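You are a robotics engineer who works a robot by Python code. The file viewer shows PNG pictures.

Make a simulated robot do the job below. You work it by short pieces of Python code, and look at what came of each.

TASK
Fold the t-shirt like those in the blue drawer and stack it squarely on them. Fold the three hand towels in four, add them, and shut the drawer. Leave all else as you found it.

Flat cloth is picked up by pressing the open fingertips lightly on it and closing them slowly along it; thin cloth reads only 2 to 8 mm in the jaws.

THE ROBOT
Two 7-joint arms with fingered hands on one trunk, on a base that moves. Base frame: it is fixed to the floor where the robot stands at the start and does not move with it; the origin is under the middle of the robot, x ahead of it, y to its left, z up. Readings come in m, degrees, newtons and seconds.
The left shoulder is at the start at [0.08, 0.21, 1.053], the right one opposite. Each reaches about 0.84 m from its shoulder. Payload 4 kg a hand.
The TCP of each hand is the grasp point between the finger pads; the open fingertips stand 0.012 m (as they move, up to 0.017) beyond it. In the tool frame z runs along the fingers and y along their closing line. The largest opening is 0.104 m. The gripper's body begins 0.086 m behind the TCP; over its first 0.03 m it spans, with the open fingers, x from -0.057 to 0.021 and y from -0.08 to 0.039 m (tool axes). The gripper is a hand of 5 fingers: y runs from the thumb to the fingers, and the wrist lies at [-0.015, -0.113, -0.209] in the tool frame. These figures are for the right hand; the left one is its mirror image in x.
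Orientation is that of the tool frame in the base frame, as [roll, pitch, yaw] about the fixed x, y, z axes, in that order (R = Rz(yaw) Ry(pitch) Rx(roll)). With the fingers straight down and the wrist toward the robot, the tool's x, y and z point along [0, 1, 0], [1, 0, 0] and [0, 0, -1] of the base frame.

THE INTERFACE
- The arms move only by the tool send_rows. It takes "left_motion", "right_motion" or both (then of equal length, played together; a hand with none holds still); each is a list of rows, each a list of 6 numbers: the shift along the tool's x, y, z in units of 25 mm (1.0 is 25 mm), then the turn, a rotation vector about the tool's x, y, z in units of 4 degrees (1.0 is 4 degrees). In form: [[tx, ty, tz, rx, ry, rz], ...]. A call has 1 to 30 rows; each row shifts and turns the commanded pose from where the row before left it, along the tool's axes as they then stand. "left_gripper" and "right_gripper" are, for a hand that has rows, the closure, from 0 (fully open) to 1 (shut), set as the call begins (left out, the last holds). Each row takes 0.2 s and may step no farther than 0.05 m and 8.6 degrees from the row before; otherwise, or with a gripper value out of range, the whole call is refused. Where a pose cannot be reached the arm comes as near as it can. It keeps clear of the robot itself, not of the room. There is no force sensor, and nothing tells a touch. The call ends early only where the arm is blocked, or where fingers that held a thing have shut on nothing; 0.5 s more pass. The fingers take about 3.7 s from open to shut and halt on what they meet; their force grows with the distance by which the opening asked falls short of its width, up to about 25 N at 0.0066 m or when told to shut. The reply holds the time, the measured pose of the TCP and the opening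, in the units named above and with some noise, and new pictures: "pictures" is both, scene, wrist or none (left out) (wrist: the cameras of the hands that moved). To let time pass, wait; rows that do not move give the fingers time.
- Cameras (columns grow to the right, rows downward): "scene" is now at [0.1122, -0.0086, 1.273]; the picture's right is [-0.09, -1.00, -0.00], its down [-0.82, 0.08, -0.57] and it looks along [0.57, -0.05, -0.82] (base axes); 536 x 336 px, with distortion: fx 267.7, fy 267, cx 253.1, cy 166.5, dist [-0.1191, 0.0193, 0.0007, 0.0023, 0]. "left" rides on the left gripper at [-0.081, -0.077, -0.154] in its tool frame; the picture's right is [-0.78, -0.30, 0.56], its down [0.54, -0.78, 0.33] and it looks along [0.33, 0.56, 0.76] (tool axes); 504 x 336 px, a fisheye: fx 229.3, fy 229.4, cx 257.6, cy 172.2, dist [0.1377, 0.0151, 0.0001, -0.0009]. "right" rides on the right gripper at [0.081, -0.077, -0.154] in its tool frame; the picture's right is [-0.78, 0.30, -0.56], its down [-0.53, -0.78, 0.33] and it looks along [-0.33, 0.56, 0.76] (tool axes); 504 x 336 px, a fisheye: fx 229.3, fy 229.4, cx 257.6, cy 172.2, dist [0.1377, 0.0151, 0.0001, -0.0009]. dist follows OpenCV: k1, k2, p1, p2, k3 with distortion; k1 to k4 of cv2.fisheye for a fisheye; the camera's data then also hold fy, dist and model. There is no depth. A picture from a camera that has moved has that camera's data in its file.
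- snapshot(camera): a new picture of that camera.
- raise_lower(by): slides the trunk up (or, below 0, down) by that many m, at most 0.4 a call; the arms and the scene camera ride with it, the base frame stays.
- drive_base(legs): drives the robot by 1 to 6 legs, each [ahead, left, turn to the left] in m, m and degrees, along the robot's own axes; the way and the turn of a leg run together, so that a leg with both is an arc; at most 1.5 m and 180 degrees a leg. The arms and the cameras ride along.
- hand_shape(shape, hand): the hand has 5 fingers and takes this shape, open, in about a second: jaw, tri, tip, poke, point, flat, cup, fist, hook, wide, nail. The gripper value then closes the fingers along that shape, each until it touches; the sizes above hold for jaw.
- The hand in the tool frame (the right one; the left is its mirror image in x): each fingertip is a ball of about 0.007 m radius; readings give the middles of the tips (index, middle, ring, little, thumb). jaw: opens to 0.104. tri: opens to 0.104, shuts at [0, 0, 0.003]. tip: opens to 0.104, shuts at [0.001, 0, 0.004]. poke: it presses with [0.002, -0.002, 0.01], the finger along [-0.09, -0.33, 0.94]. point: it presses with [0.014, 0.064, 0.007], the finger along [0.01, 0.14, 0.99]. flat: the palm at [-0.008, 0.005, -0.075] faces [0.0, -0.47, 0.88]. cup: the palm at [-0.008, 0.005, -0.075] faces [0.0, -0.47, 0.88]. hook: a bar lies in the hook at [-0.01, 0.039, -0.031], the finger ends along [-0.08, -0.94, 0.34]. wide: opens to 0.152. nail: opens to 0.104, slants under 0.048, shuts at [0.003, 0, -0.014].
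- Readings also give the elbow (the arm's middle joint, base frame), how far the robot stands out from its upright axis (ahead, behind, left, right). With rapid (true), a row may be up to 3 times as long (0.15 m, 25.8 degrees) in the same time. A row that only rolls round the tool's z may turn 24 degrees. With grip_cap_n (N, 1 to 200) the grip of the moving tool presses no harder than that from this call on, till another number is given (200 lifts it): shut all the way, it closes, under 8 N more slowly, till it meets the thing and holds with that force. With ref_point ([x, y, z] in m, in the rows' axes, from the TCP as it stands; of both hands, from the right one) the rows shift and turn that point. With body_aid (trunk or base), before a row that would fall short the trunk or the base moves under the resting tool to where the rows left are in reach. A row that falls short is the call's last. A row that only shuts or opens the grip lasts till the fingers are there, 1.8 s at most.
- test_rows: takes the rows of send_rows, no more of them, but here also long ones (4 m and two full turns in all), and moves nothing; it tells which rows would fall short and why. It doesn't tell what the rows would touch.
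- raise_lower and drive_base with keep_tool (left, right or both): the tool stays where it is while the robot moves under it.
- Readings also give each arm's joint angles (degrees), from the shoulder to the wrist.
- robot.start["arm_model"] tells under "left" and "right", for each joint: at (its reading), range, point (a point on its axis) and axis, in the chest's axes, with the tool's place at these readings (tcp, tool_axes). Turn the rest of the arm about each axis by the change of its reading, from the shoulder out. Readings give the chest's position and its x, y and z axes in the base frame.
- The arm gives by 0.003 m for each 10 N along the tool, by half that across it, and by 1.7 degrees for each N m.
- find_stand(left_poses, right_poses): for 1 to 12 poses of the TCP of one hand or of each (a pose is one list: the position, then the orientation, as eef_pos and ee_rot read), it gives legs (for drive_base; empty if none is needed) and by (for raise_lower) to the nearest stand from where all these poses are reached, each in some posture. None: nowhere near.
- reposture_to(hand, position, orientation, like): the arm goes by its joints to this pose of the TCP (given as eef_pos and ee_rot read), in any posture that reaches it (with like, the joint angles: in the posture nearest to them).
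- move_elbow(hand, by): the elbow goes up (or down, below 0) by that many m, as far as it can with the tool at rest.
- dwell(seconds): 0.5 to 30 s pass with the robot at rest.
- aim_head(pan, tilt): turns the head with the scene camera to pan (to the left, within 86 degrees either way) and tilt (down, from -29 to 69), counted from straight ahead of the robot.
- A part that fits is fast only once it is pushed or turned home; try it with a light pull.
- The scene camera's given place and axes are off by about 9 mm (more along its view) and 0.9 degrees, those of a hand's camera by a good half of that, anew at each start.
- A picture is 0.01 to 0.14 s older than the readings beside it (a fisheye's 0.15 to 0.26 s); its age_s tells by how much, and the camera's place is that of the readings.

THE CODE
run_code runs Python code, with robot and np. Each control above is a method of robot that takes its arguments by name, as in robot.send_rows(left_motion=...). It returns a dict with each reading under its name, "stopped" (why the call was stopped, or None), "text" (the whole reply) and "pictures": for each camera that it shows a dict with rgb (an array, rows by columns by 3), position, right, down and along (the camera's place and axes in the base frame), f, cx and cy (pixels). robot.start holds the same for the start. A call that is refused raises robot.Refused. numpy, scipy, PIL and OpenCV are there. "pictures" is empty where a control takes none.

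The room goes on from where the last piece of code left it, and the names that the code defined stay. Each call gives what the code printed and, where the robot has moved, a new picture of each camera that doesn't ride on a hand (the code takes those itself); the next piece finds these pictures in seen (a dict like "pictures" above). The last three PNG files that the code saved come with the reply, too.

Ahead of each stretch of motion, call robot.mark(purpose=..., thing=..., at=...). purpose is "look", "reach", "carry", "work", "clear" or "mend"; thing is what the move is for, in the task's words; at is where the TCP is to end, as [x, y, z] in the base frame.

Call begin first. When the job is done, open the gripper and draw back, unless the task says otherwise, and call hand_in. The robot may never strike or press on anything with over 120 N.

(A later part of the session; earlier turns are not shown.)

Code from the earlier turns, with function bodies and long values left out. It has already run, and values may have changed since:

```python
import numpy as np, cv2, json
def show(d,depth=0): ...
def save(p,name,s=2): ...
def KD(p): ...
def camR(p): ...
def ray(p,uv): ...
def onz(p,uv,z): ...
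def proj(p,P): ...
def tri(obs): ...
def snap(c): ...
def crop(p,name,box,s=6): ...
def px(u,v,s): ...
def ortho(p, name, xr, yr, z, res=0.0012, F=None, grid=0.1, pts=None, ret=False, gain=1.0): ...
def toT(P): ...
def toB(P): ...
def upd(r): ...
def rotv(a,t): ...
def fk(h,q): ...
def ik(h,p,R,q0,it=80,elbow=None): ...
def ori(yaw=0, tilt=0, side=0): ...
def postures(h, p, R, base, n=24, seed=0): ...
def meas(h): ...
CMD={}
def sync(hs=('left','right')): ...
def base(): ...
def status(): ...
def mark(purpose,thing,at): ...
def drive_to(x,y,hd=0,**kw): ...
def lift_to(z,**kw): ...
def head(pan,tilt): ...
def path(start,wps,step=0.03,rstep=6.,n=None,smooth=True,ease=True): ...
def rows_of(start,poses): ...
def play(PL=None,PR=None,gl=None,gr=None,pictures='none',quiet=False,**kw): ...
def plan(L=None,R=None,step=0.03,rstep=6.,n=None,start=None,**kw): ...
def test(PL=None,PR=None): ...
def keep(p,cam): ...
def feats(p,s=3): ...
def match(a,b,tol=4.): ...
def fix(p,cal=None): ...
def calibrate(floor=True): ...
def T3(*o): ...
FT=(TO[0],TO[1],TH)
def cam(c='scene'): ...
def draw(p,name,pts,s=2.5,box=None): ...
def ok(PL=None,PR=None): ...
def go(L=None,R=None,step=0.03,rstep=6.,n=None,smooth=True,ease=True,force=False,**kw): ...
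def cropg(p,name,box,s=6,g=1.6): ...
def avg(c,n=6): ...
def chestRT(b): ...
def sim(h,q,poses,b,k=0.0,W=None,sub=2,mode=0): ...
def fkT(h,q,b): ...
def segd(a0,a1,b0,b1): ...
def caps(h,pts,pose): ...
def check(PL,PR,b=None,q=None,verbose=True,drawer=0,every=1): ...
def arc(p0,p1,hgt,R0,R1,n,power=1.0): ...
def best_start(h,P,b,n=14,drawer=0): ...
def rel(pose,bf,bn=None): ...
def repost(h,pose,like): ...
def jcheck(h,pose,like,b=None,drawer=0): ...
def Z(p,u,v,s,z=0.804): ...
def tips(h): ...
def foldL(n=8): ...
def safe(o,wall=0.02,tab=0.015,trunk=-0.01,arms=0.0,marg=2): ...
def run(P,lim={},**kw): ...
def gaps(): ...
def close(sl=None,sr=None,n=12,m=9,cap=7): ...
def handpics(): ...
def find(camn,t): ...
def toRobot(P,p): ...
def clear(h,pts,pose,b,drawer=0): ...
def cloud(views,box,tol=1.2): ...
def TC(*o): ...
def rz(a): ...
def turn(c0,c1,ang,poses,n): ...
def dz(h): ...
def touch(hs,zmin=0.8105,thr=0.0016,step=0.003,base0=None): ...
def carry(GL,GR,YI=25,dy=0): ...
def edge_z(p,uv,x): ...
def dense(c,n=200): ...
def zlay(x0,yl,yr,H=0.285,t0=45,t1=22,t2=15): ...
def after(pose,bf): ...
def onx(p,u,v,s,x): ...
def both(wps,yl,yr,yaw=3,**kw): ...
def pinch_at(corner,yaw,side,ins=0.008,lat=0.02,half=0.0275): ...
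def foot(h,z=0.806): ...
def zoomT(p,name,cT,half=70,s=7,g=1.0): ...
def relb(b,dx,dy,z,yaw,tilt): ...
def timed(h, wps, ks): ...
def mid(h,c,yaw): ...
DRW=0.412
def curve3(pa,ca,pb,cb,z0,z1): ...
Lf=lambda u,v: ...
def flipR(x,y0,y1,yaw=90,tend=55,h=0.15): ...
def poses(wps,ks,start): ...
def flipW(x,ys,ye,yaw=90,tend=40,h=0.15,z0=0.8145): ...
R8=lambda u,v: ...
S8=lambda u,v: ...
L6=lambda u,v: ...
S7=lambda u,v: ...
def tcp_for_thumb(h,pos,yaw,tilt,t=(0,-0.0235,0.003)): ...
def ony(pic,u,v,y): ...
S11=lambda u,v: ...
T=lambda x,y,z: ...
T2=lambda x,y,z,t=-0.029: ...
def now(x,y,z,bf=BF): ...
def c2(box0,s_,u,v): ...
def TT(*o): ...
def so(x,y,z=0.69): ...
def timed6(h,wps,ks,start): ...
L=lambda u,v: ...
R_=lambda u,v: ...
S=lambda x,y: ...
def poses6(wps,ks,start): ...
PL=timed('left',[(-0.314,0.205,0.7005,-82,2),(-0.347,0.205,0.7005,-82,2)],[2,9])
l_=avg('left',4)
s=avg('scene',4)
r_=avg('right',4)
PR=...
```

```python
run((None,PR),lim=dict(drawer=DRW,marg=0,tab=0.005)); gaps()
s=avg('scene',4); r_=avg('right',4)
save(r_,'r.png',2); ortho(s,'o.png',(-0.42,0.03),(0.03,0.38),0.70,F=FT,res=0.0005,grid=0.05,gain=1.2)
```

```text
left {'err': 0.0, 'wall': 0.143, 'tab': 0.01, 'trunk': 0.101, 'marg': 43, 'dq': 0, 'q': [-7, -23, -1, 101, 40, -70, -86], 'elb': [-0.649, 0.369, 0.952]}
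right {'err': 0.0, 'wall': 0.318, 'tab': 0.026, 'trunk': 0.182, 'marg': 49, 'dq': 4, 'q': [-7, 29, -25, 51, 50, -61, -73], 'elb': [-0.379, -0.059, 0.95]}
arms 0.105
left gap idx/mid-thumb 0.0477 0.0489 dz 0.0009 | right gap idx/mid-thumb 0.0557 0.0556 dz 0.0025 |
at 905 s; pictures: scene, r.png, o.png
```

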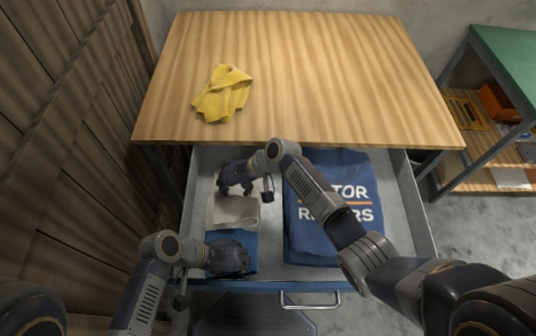

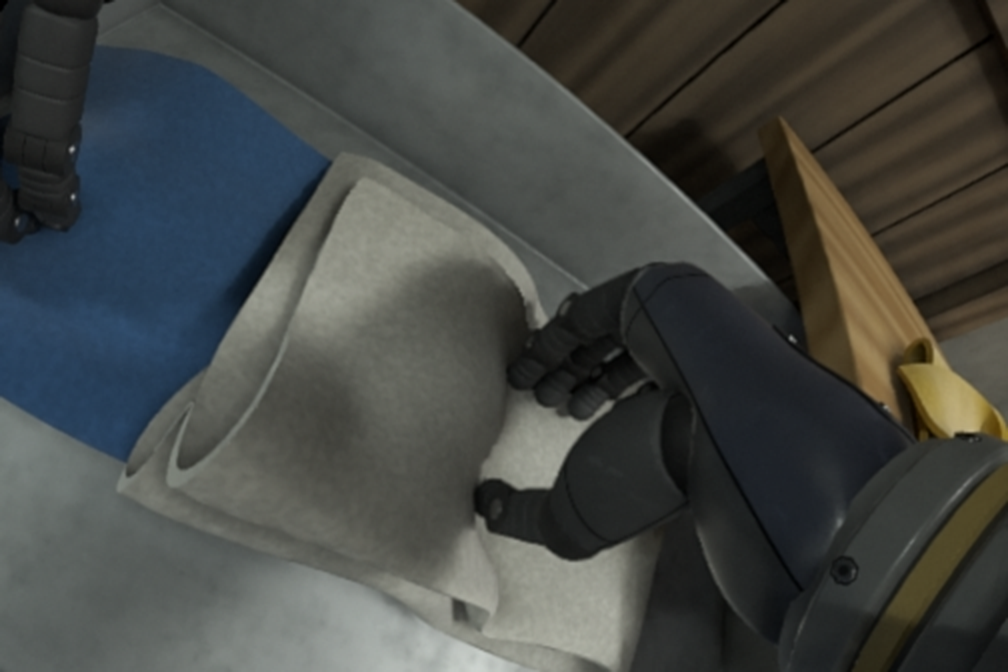

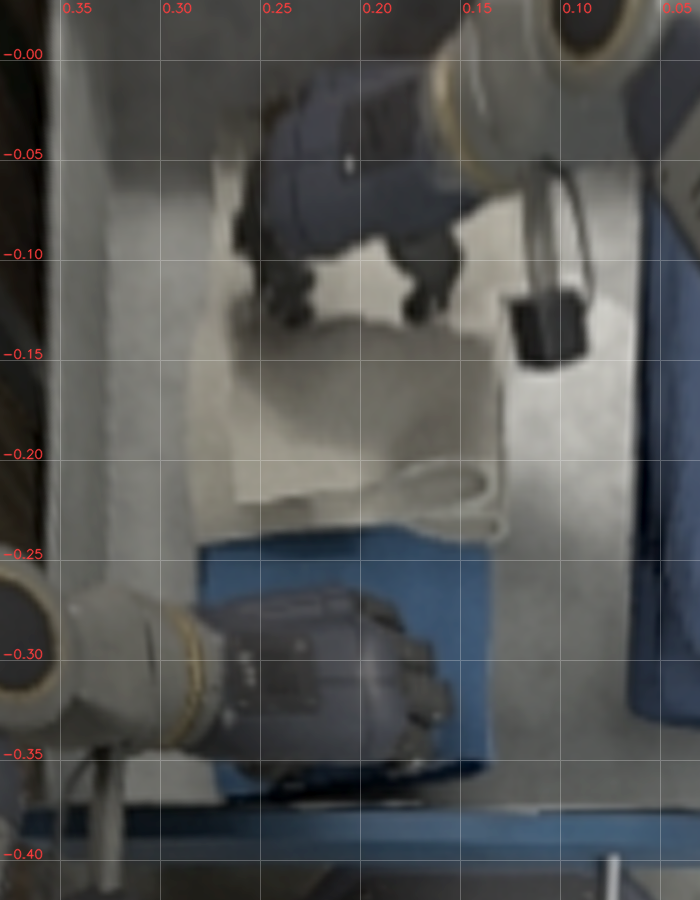

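```python
PR=timed6('right',[(-0.085,0.20,0.7005,86,2,-8),(-0.042,0.20,0.7008,86,2,-28)],[6,12],[*CMD['right'][0],86,2,0])
run((None,PR),lim=dict(drawer=DRW,marg=0,tab=0.005)); gaps()
s=avg('scene',4); r_=avg('right',4)
save(r_,'r.png',2); ortho(s,'o.png',(-0.42,0.03),(0.03,0.38),0.70,F=FT,res=0.0005,grid=0.05,gain=1.2)
```

```text
left {'err': 0.0, 'wall': 0.143, 'tab': 0.01, 'trunk': 0.101, 'marg': 43, 'dq': 0, 'q': [-7, -23, -1, 101, 40, -70, -86], 'elb': [-0.649, 0.369, 0.952]}
right {'err': 0.0, 'wall': 0.318, 'tab': 0.025, 'trunk': 0.181, 'marg': 46, 'dq': 4, 'q': [-8, 26, -26, 51, 44, -37, -86], 'elb': [-0.393, -0.059, 0.943]}
arms 0.101
left gap idx/mid-thumb 0.0486 0.0492 dz 0.0009 | right gap idx/mid-thumb 0.0566 0.0569 dz 0.0015 |
at 907 s; pictures: scene, r.png, o.png
```

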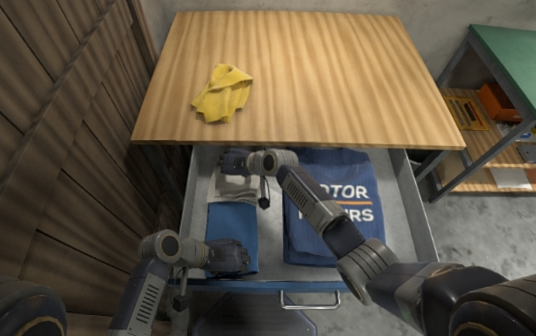

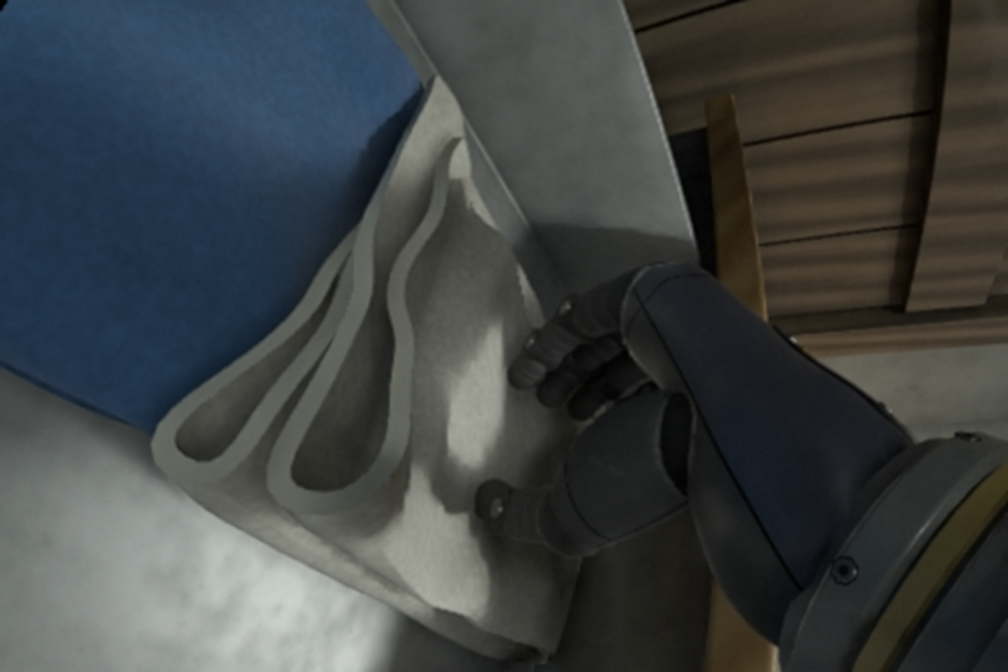

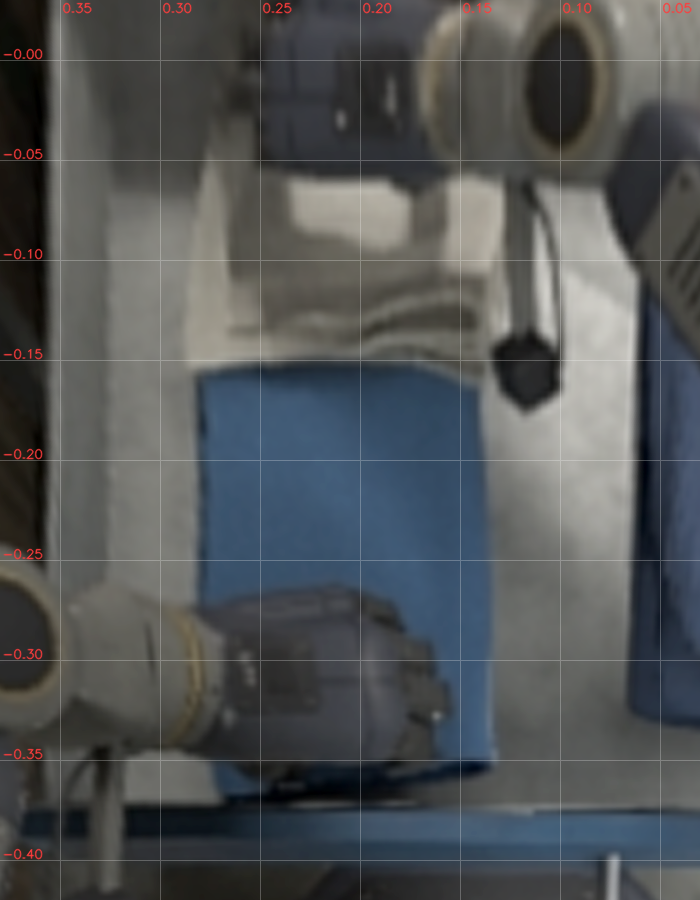

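```python
print('white loop',Z(r_,556,652,2,0.688),Z(r_,580,560,2,0.69))
print('white end R',TT((r_,(76.5,221)),(s,so(-0.163,0.137,0.70))),'white end L',TT((r_,(218,38.5)),(s,so(-0.154,0.287,0.70))))
r_=avg('right',10); cropg(r_,'r.png',(220,230,400,336),6,2.4); cropg(r_,'r2.png',(0,150,200,280),5,2.0)
```

```text
white loop [0.0793 0.1154 0.688 ] [0.084  0.1706 0.69  ]
white end R (array([-0.159,  0.137,  0.691]), array([[ 0.9, -0.3],
       [ 0.1,  0.1]])) white end L (array([-0.156,  0.286,  0.704]), array([[0.5, 0.4],
       [0. , 0.2]]))
at 907 s; pictures: r.png, r2.png
```

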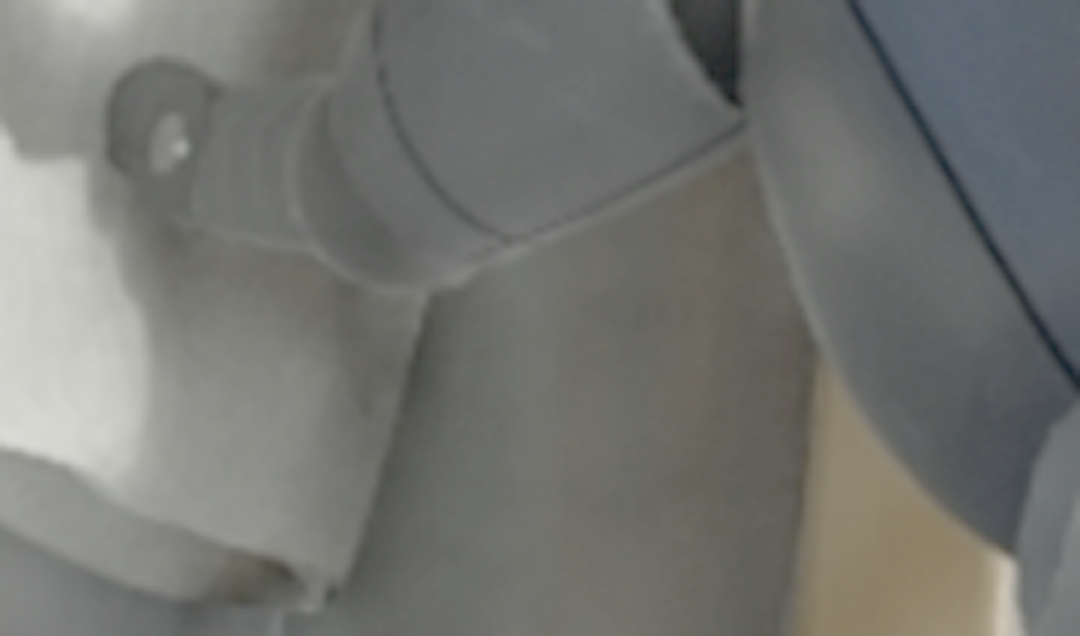

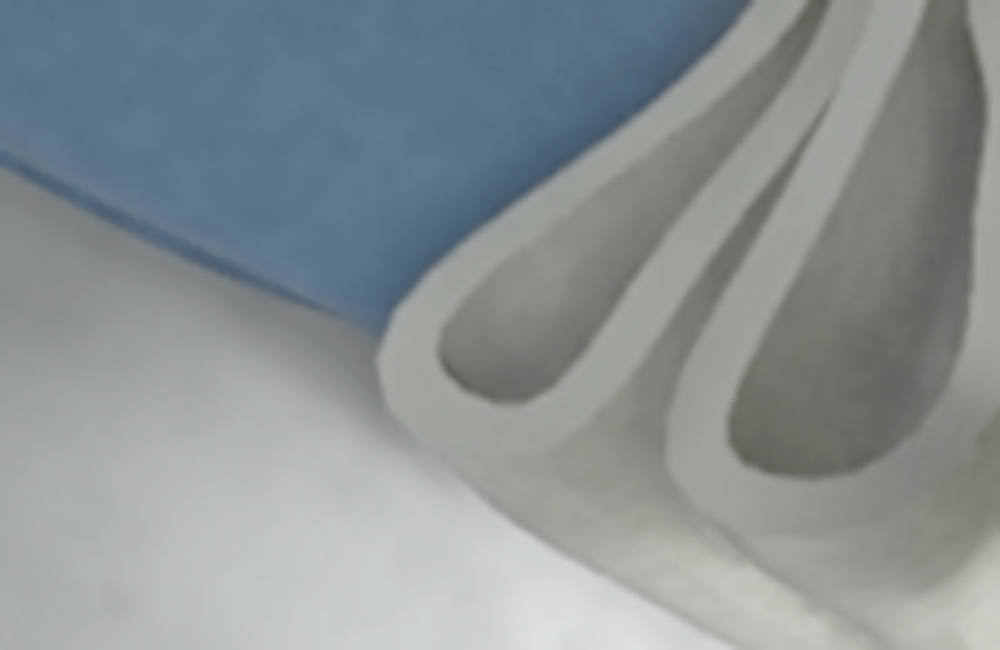

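```python
mark('clear','white hand towel',(-0.13,0.08,0.93))
PL=timed('left',[(-0.343,0.205,0.735,-82,2),(-0.30,0.25,0.81,-60,6),(-0.17,0.36,0.83,-15,12)],[3,8,17])
PR=timed6('right',[(-0.05,0.20,0.722,86,2,-26),(-0.11,0.185,0.775,70,4,-10),(-0.17,0.10,0.83,25,12,0)],[3,8,17],[*CMD['right'][0],86,2,-28])
run((PL,PR),lim=dict(drawer=DRW,marg=0,tab=0.005))
l_=avg('left',4); s=avg('scene',6); r_=avg('right',4)
save(l_,'l.png',2); save(r_,'r.png',2); ortho(s,'o.png',(-0.42,0.06),(0.03,0.38),0.70,F=FT,res=0.0005,grid=0.05,gain=1.2)
```

```text
left {'err': 0.0, 'wall': 0.106, 'tab': 0.018, 'trunk': 0.077, 'marg': 27, 'dq': 5, 'q': [10, -13, 6, 114, 28, -60, -36], 'elb': [-0.594, 0.335, 0.931]}
right {'err': 0.0, 'wall': 0.318, 'tab': 0.026, 'trunk': 0.121, 'marg': 36, 'dq': 7, 'q': [-2, -9, -18, 111, 2, -54, -6], 'elb': [-0.575, -0.077, 0.927]}
arms 0.057
at 911 s; pictures: scene, l.png, r.png, o.png
```

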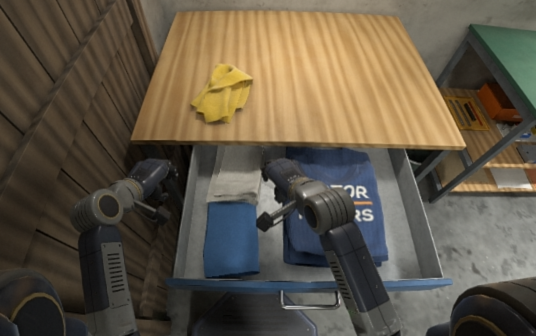

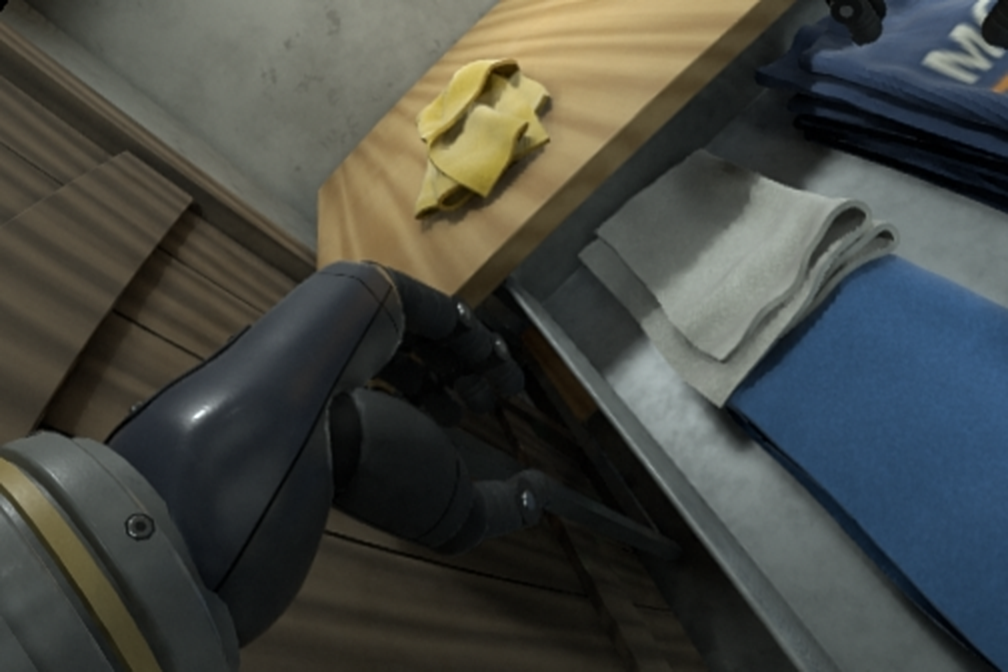

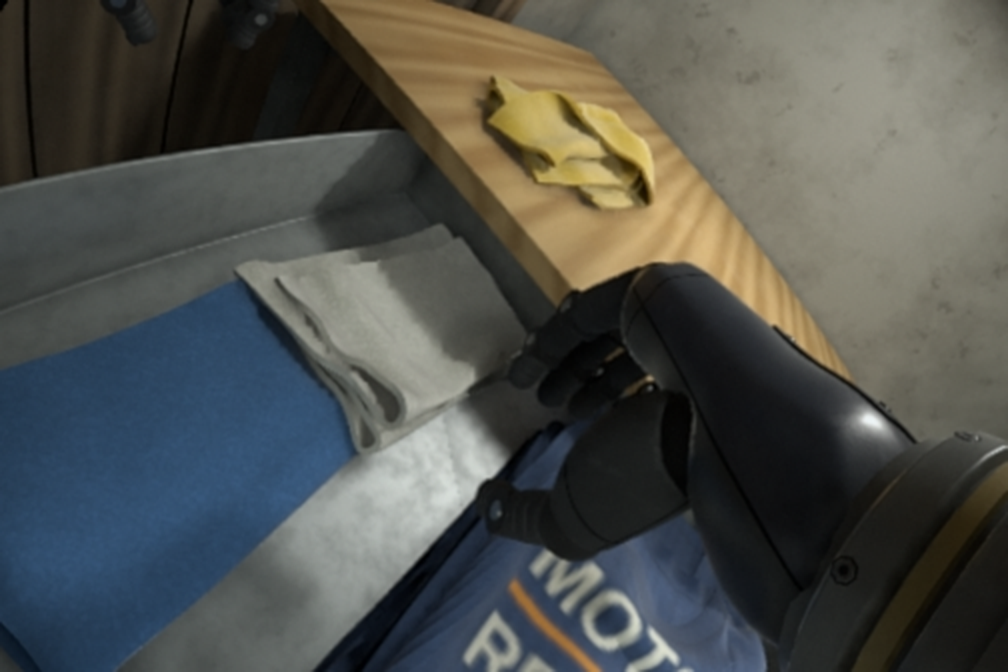

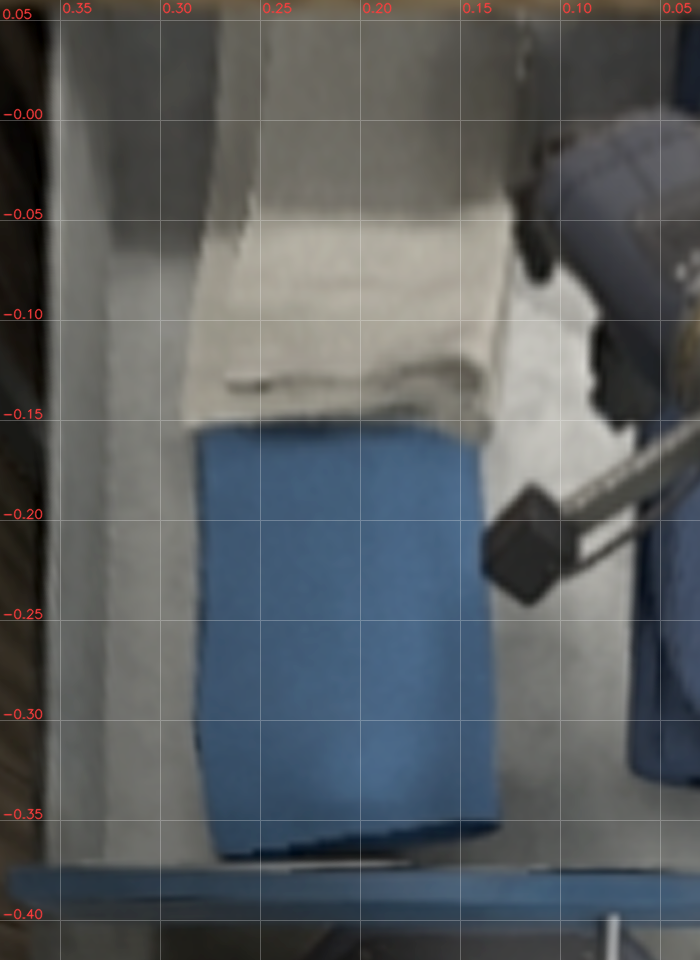

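```python
mark('reach','yellow hand towel',(0.07,0.29,0.86))
lift_to(1.33); drive_to(-0.42,0.15,0); status()
l_=avg('left',8); s=avg('scene',8); r_=avg('right',8)
save(l_,'l.png',2); save(r_,'r.png',2); ortho(s,'o.png',(0.0,0.36),(0.10,0.42),0.812,F=FT,res=0.0004,grid=0.05)
```

```text
t 915.3 base [-0.42   0.149 -0.2    1.33 ] stands [0.48, 0.27, 0.33, 0.28]
left [-3.000e-04  3.656e-01  9.395e-01] z [ 0.2  -0.06 -0.98] y [ 0.94 -0.26  0.21] w 0.0332 err [0. 0. 0.] q [13, -13, 5, 115, 29, -60, -38] elb [-0.43  0.34  1.04]
right [-0.0019  0.1051  0.9395] z [ 0.19  0.09 -0.98] y [0.89 0.41 0.21] w 0.0429 err [0. 0. 0.] q [-2, -10, -19, 112, 1, -53, -6] elb [-0.41 -0.07  1.04]
at 915 s; pictures: scene, l.png, r.png, o.png
```

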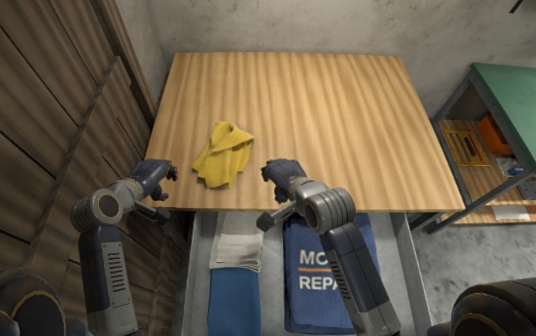

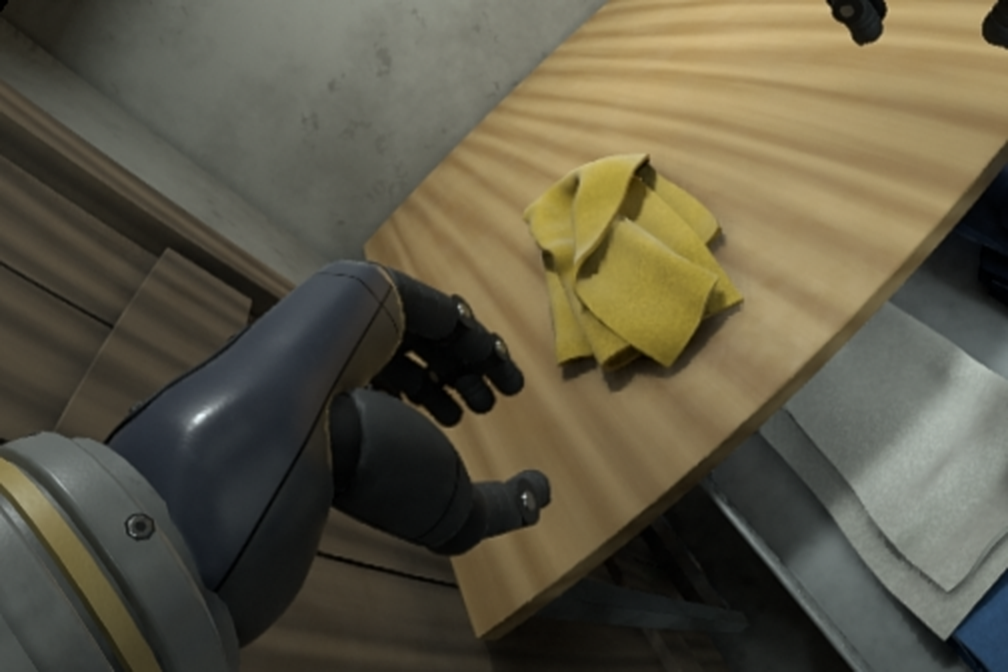

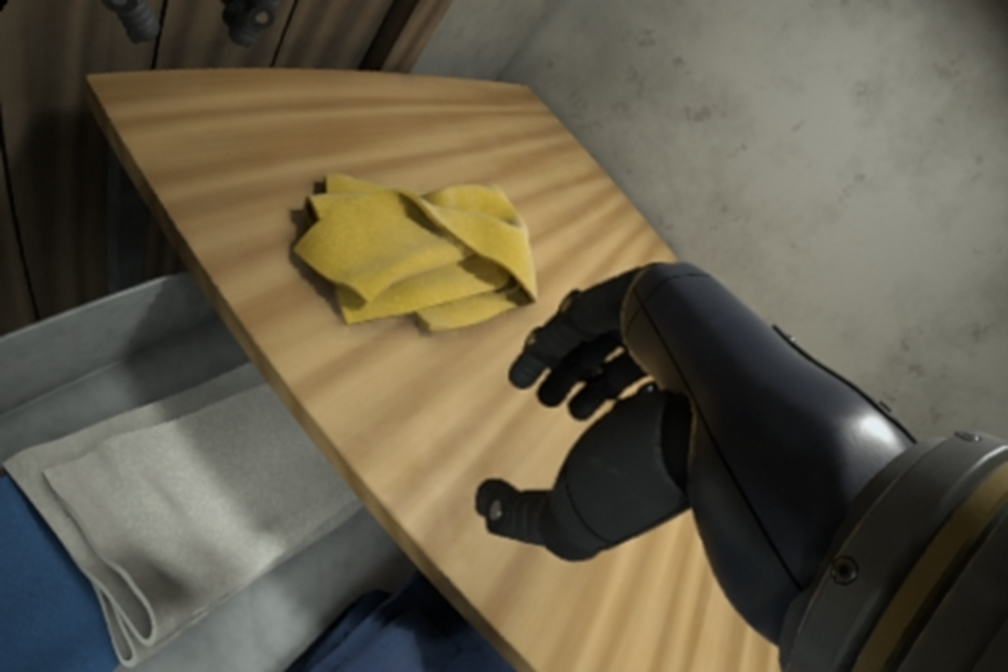

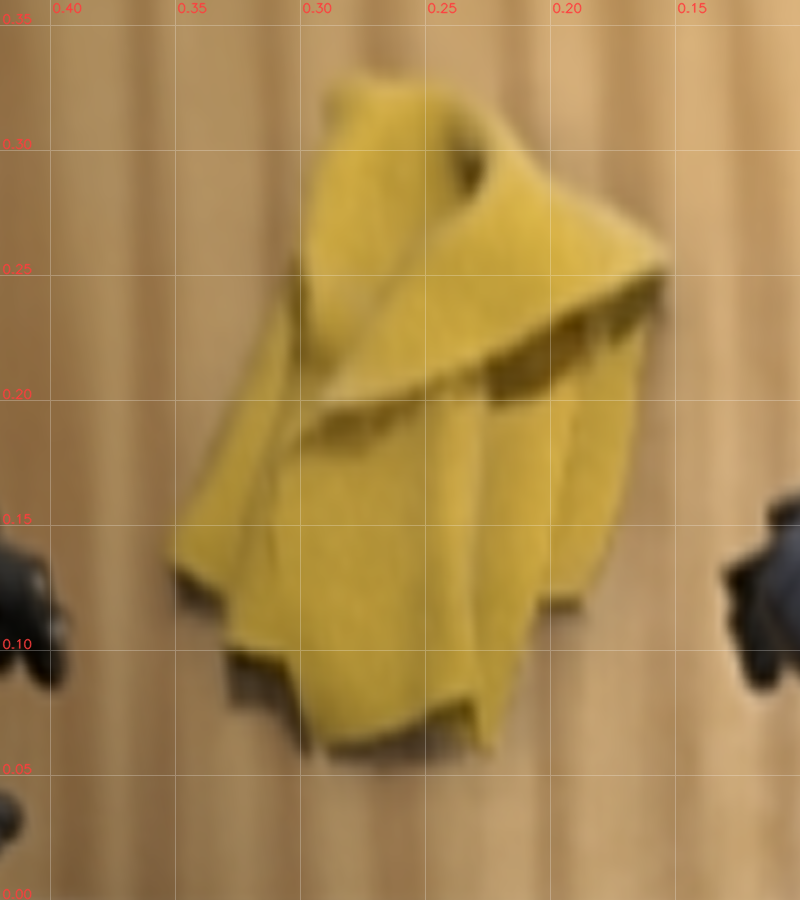

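```python
l_=avg('left',20); r_=avg('right',20)
cropg(l_,'l.png',(255,70,380,200),8,1.7); cropg(r_,'r.png',(138,80,275,175),8,1.7)
```

```text
at 915 s; pictures: l.png, r.png
```

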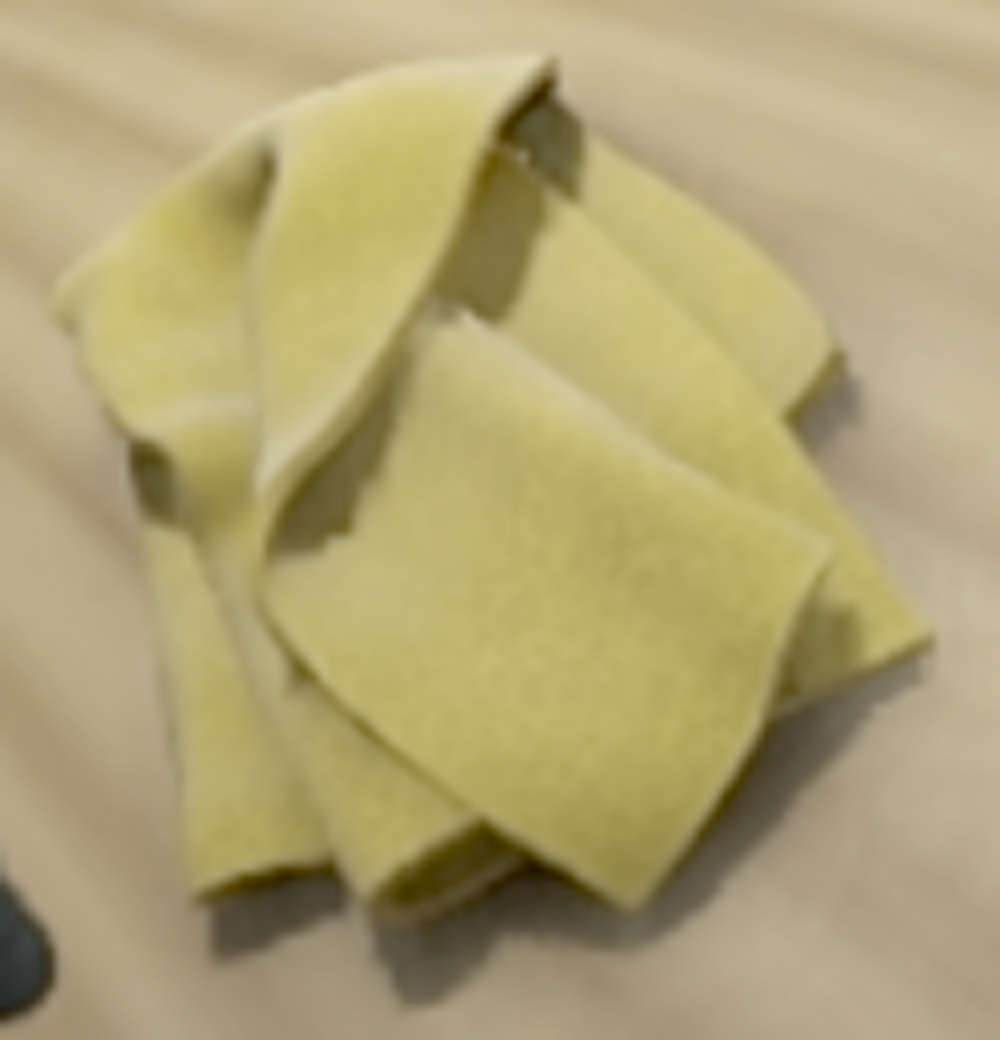

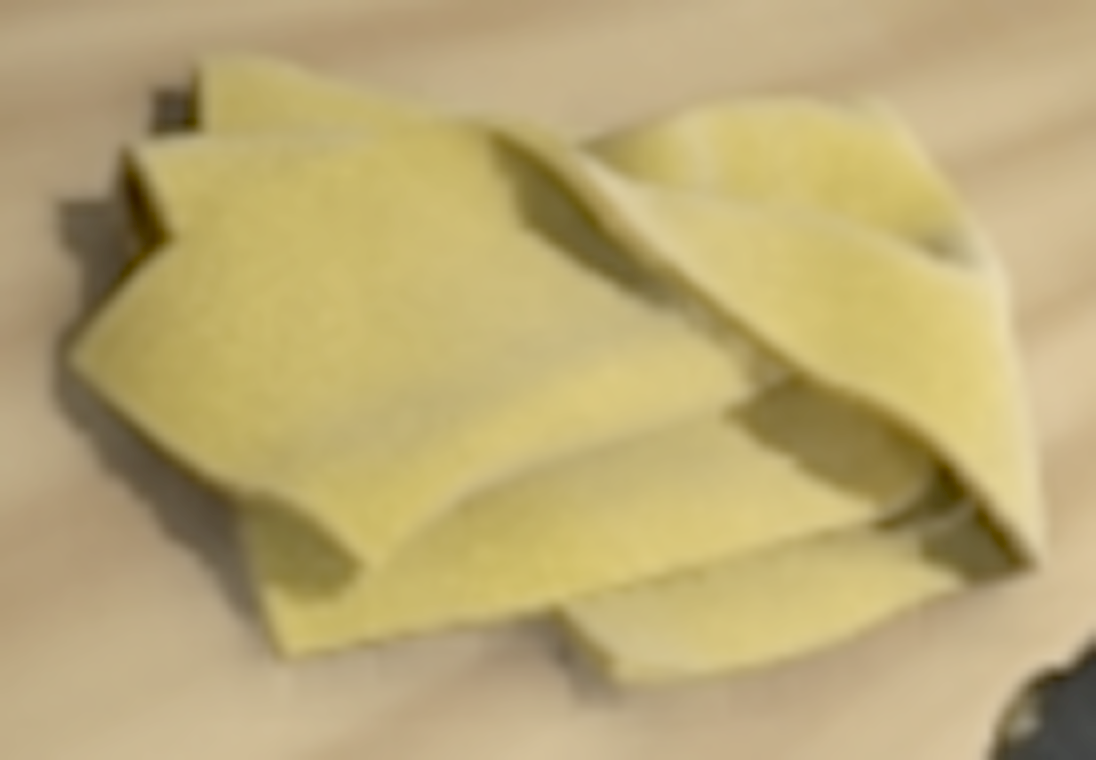

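```python
L=lambda u,v:(l_,c2((255,70),8,u,v)); R_=lambda u,v:(r_,c2((138,80),8,u,v)); S=lambda x,y:(s,so(x,y,0.812))
print('A',TT(L(625,910),R_(72,362),S(0.061,0.292)))
print('B',TT(L(935,638),R_(285,660),S(0.06,0.223)))
print('loop1',TT(L(832,545),R_(375,570),S(0.082,0.232)))
print('loop2',TT(L(372,905),R_(128,152),S(0.10,0.33)))
print('C',TT(L(840,350),R_(618,685),S(0.12,0.187)))
print('B hem under A',TT(L(775,718),R_(240,505)))
print('collar R',TT(L(550,58),R_(1035,562),S(0.255,0.153)))
ortho(l_,'o.png',(0.02,0.2),(0.17,0.37),0.806,F=FT,res=0.0002,grid=0.02,gain=1.5)
```

```text
A (array([0.063, 0.293, 0.81 ]), array([[ 0.7,  0.1],
       [ 0. ,  0.1],
       [-0.2, -0.2]]))
B (array([0.061, 0.223, 0.808]), array([[-0.4, -0. ],
       [-0. , -0.2],
       [ 0.2,  0.2]]))
loop1 (array([0.074, 0.226, 0.828]), array([[-0.1,  0.8],
       [-1.3, -1.6],
       [ 1.2, -0.3]]))
loop2 (array([0.092, 0.326, 0.825]), array([[-0.7, -0.1],
       [-0.4,  0.1],
       [ 0.3,  0.1]]))
C (array([0.119, 0.186, 0.813]), array([[ 0.3,  0.6],
       [ 0.3, -0.8],
       [ 0.3,  0.1]]))
B hem under A (array([0.07 , 0.252, 0.813]), array([[-0.5, -0.5],
       [-0.5,  0.4]]))
collar R (array([0.246, 0.154, 0.823]), array([[ 0.1,  0.2],
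       [ 0.6,  0.1],
       [-0.2,  0.1]]))
at 915 s; pictures: o.png
```

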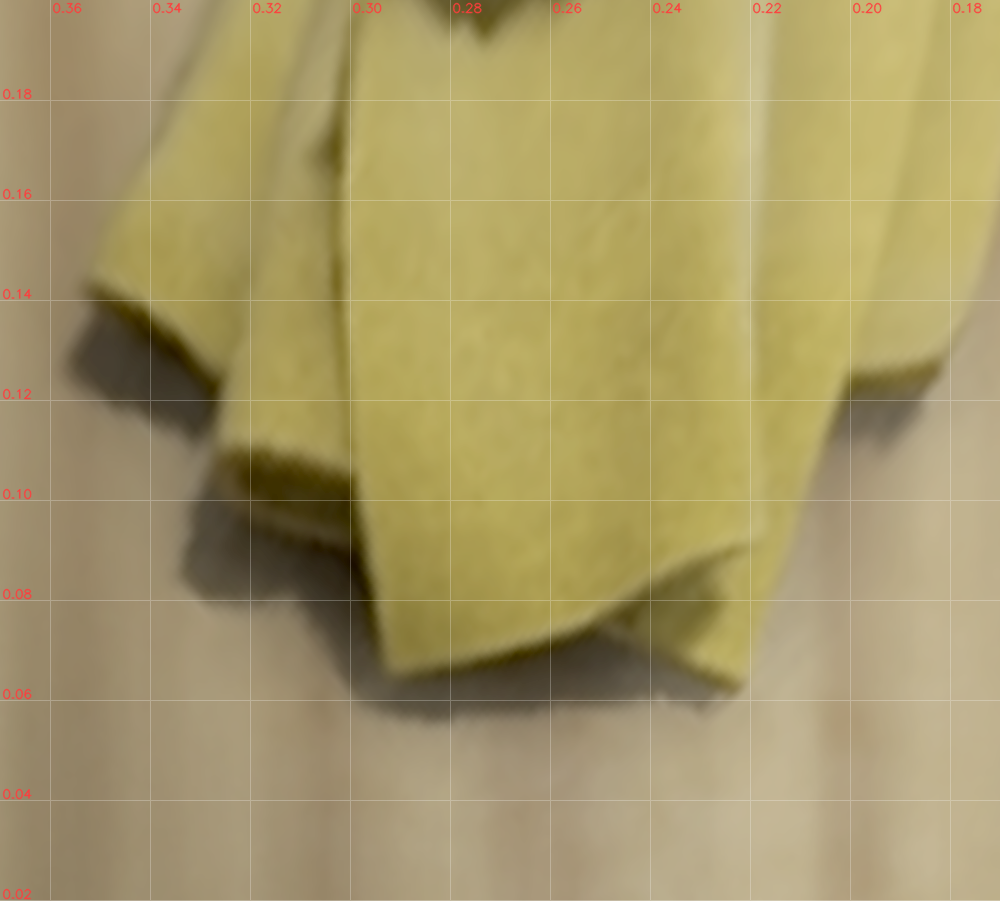

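```python
tA=(0,-0.0185,0.003)
def th(pos,yaw,tilt,t=tA): return [*(np.array(pos)-ori(yaw,tilt)@np.array(t)),yaw,tilt]
PL=timed('left',[th((0.06,0.30,0.86),-8,36),th((0.073,0.284,0.826),-5,40)],[7,11])
PR=timed('right',[(0.02,0.05,0.90,35,24)],[11])
run((PL,PR),lim=dict(drawer=DRW,marg=0),gl=0.79,gr=0.79); print(tips('left')); 
l_=avg('left',6); r_=avg('right',6)
T=tips('left'); p,R=meas('left'); print(p+R@T[4])
draw(l_,'l.png',[np.r_[(p+R@T[4])[:2],0.806]],5,(200,130,400,310)); save(r_,'r.png',2)
```

```text
left {'err': 0.0, 'wall': 0.108, 'tab': 0.045, 'trunk': 0.086, 'marg': 36, 'dq': 15, 'q': [-42, -11, 23, 74, 50, 17, -42], 'elb': [-0.4, 0.403, 1.038]}
right {'err': 0.0, 'wall': 0.42, 'tab': 0.123, 'trunk': 0.109, 'marg': 37, 'dq': 5, 'q': [0, -12, 2, 99, 50, -44, -61], 'elb': [-0.427, -0.06, 1.042]}
arms 0.128
[[-0.0063  0.0179  0.004 ]
 [ 0.0104  0.0177  0.0039]
 [ 0.0263  0.0187  0.0004]
 [ 0.0428  0.0207 -0.0119]
 [ 0.0001 -0.0197  0.0035]]
[0.07185966 0.28393816 0.82575637]
at 918 s; pictures: scene, l.png, r.png
```

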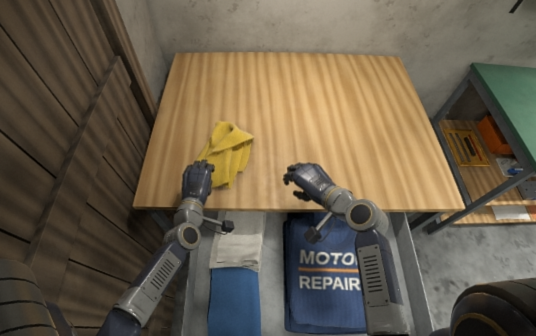

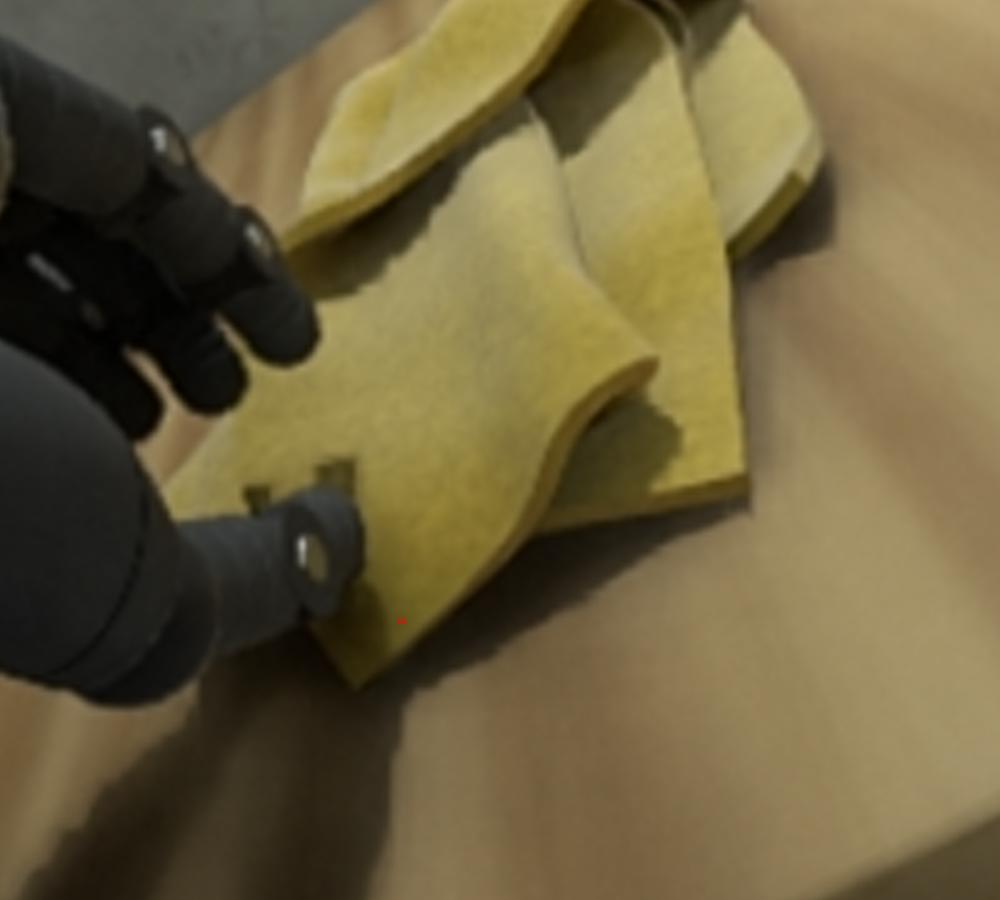

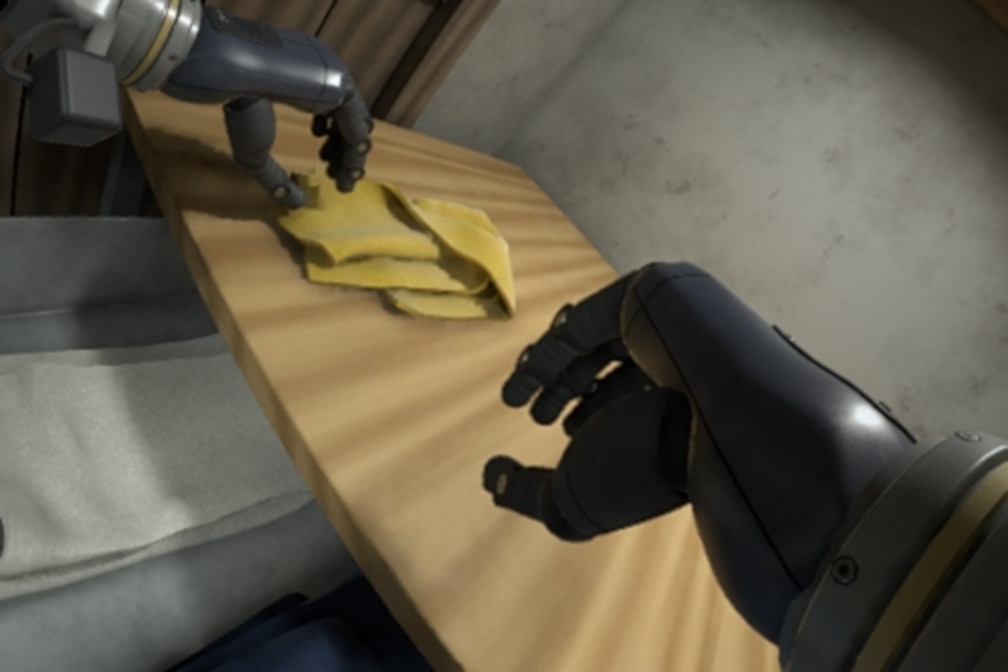

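```python
tA=(0,-0.0197,0.0035)
mark('work','yellow hand towel',(0.11,0.385,0.825))
PL=timed('left',[th((0.0755,0.283,0.808),-5,40,tA),th((0.078,0.33,0.808),0,38,tA),th((0.092,0.385,0.808),5,36,tA)],[4,10,16])
o=check(PL,None,drawer=DRW)
run((PL,None),lim=dict(drawer=DRW,marg=0)); gaps()
l_=avg('left',6); r_=avg('right',6); s=avg('scene',6)
cropg(l_,'l.png',(200,80,440,310),4.2,1.5); cropg(r_,'r.png',(110,50,290,190),5.5,1.5); ortho(s,'o.png',(0.0,0.36),(0.10,0.46),0.812,F=FT,res=0.0004,grid=0.05)
```

```text
left {'err': 0.0, 'wall': 0.103, 'tab': 0.029, 'trunk': 0.151, 'marg': 55, 'dq': 3, 'q': [-48, -8, 44, 70, 44, 10, -35], 'elb': [-0.389, 0.392, 1.035]}
right {'err': 0.0, 'wall': 0.494, 'tab': 0.126, 'trunk': 0.108, 'marg': 47, 'dq': 0, 'q': [-2, -13, 3, 100, 49, -43, -59], 'elb': [-0.431, -0.062, 1.043]}
arms 0.145
left {'err': 0.0, 'wall': 0.103, 'tab': 0.029, 'trunk': 0.151, 'marg': 55, 'dq': 3, 'q': [-48, -8, 44, 70, 44, 10, -35], 'elb': [-0.389, 0.392, 1.035]}
right {'err': 0.0, 'wall': 0.494, 'tab': 0.126, 'trunk': 0.108, 'marg': 47, 'dq': 0, 'q': [-2, -13, 3, 100, 49, -43, -59], 'elb': [-0.431, -0.062, 1.043]}
arms 0.145
left gap idx/mid-thumb 0.0376 0.0374 dz 0.0016 | right gap idx/mid-thumb 0.0364 0.0371 dz 0.0009 |
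at 922 s; pictures: scene, l.png, r.png, o.png
```

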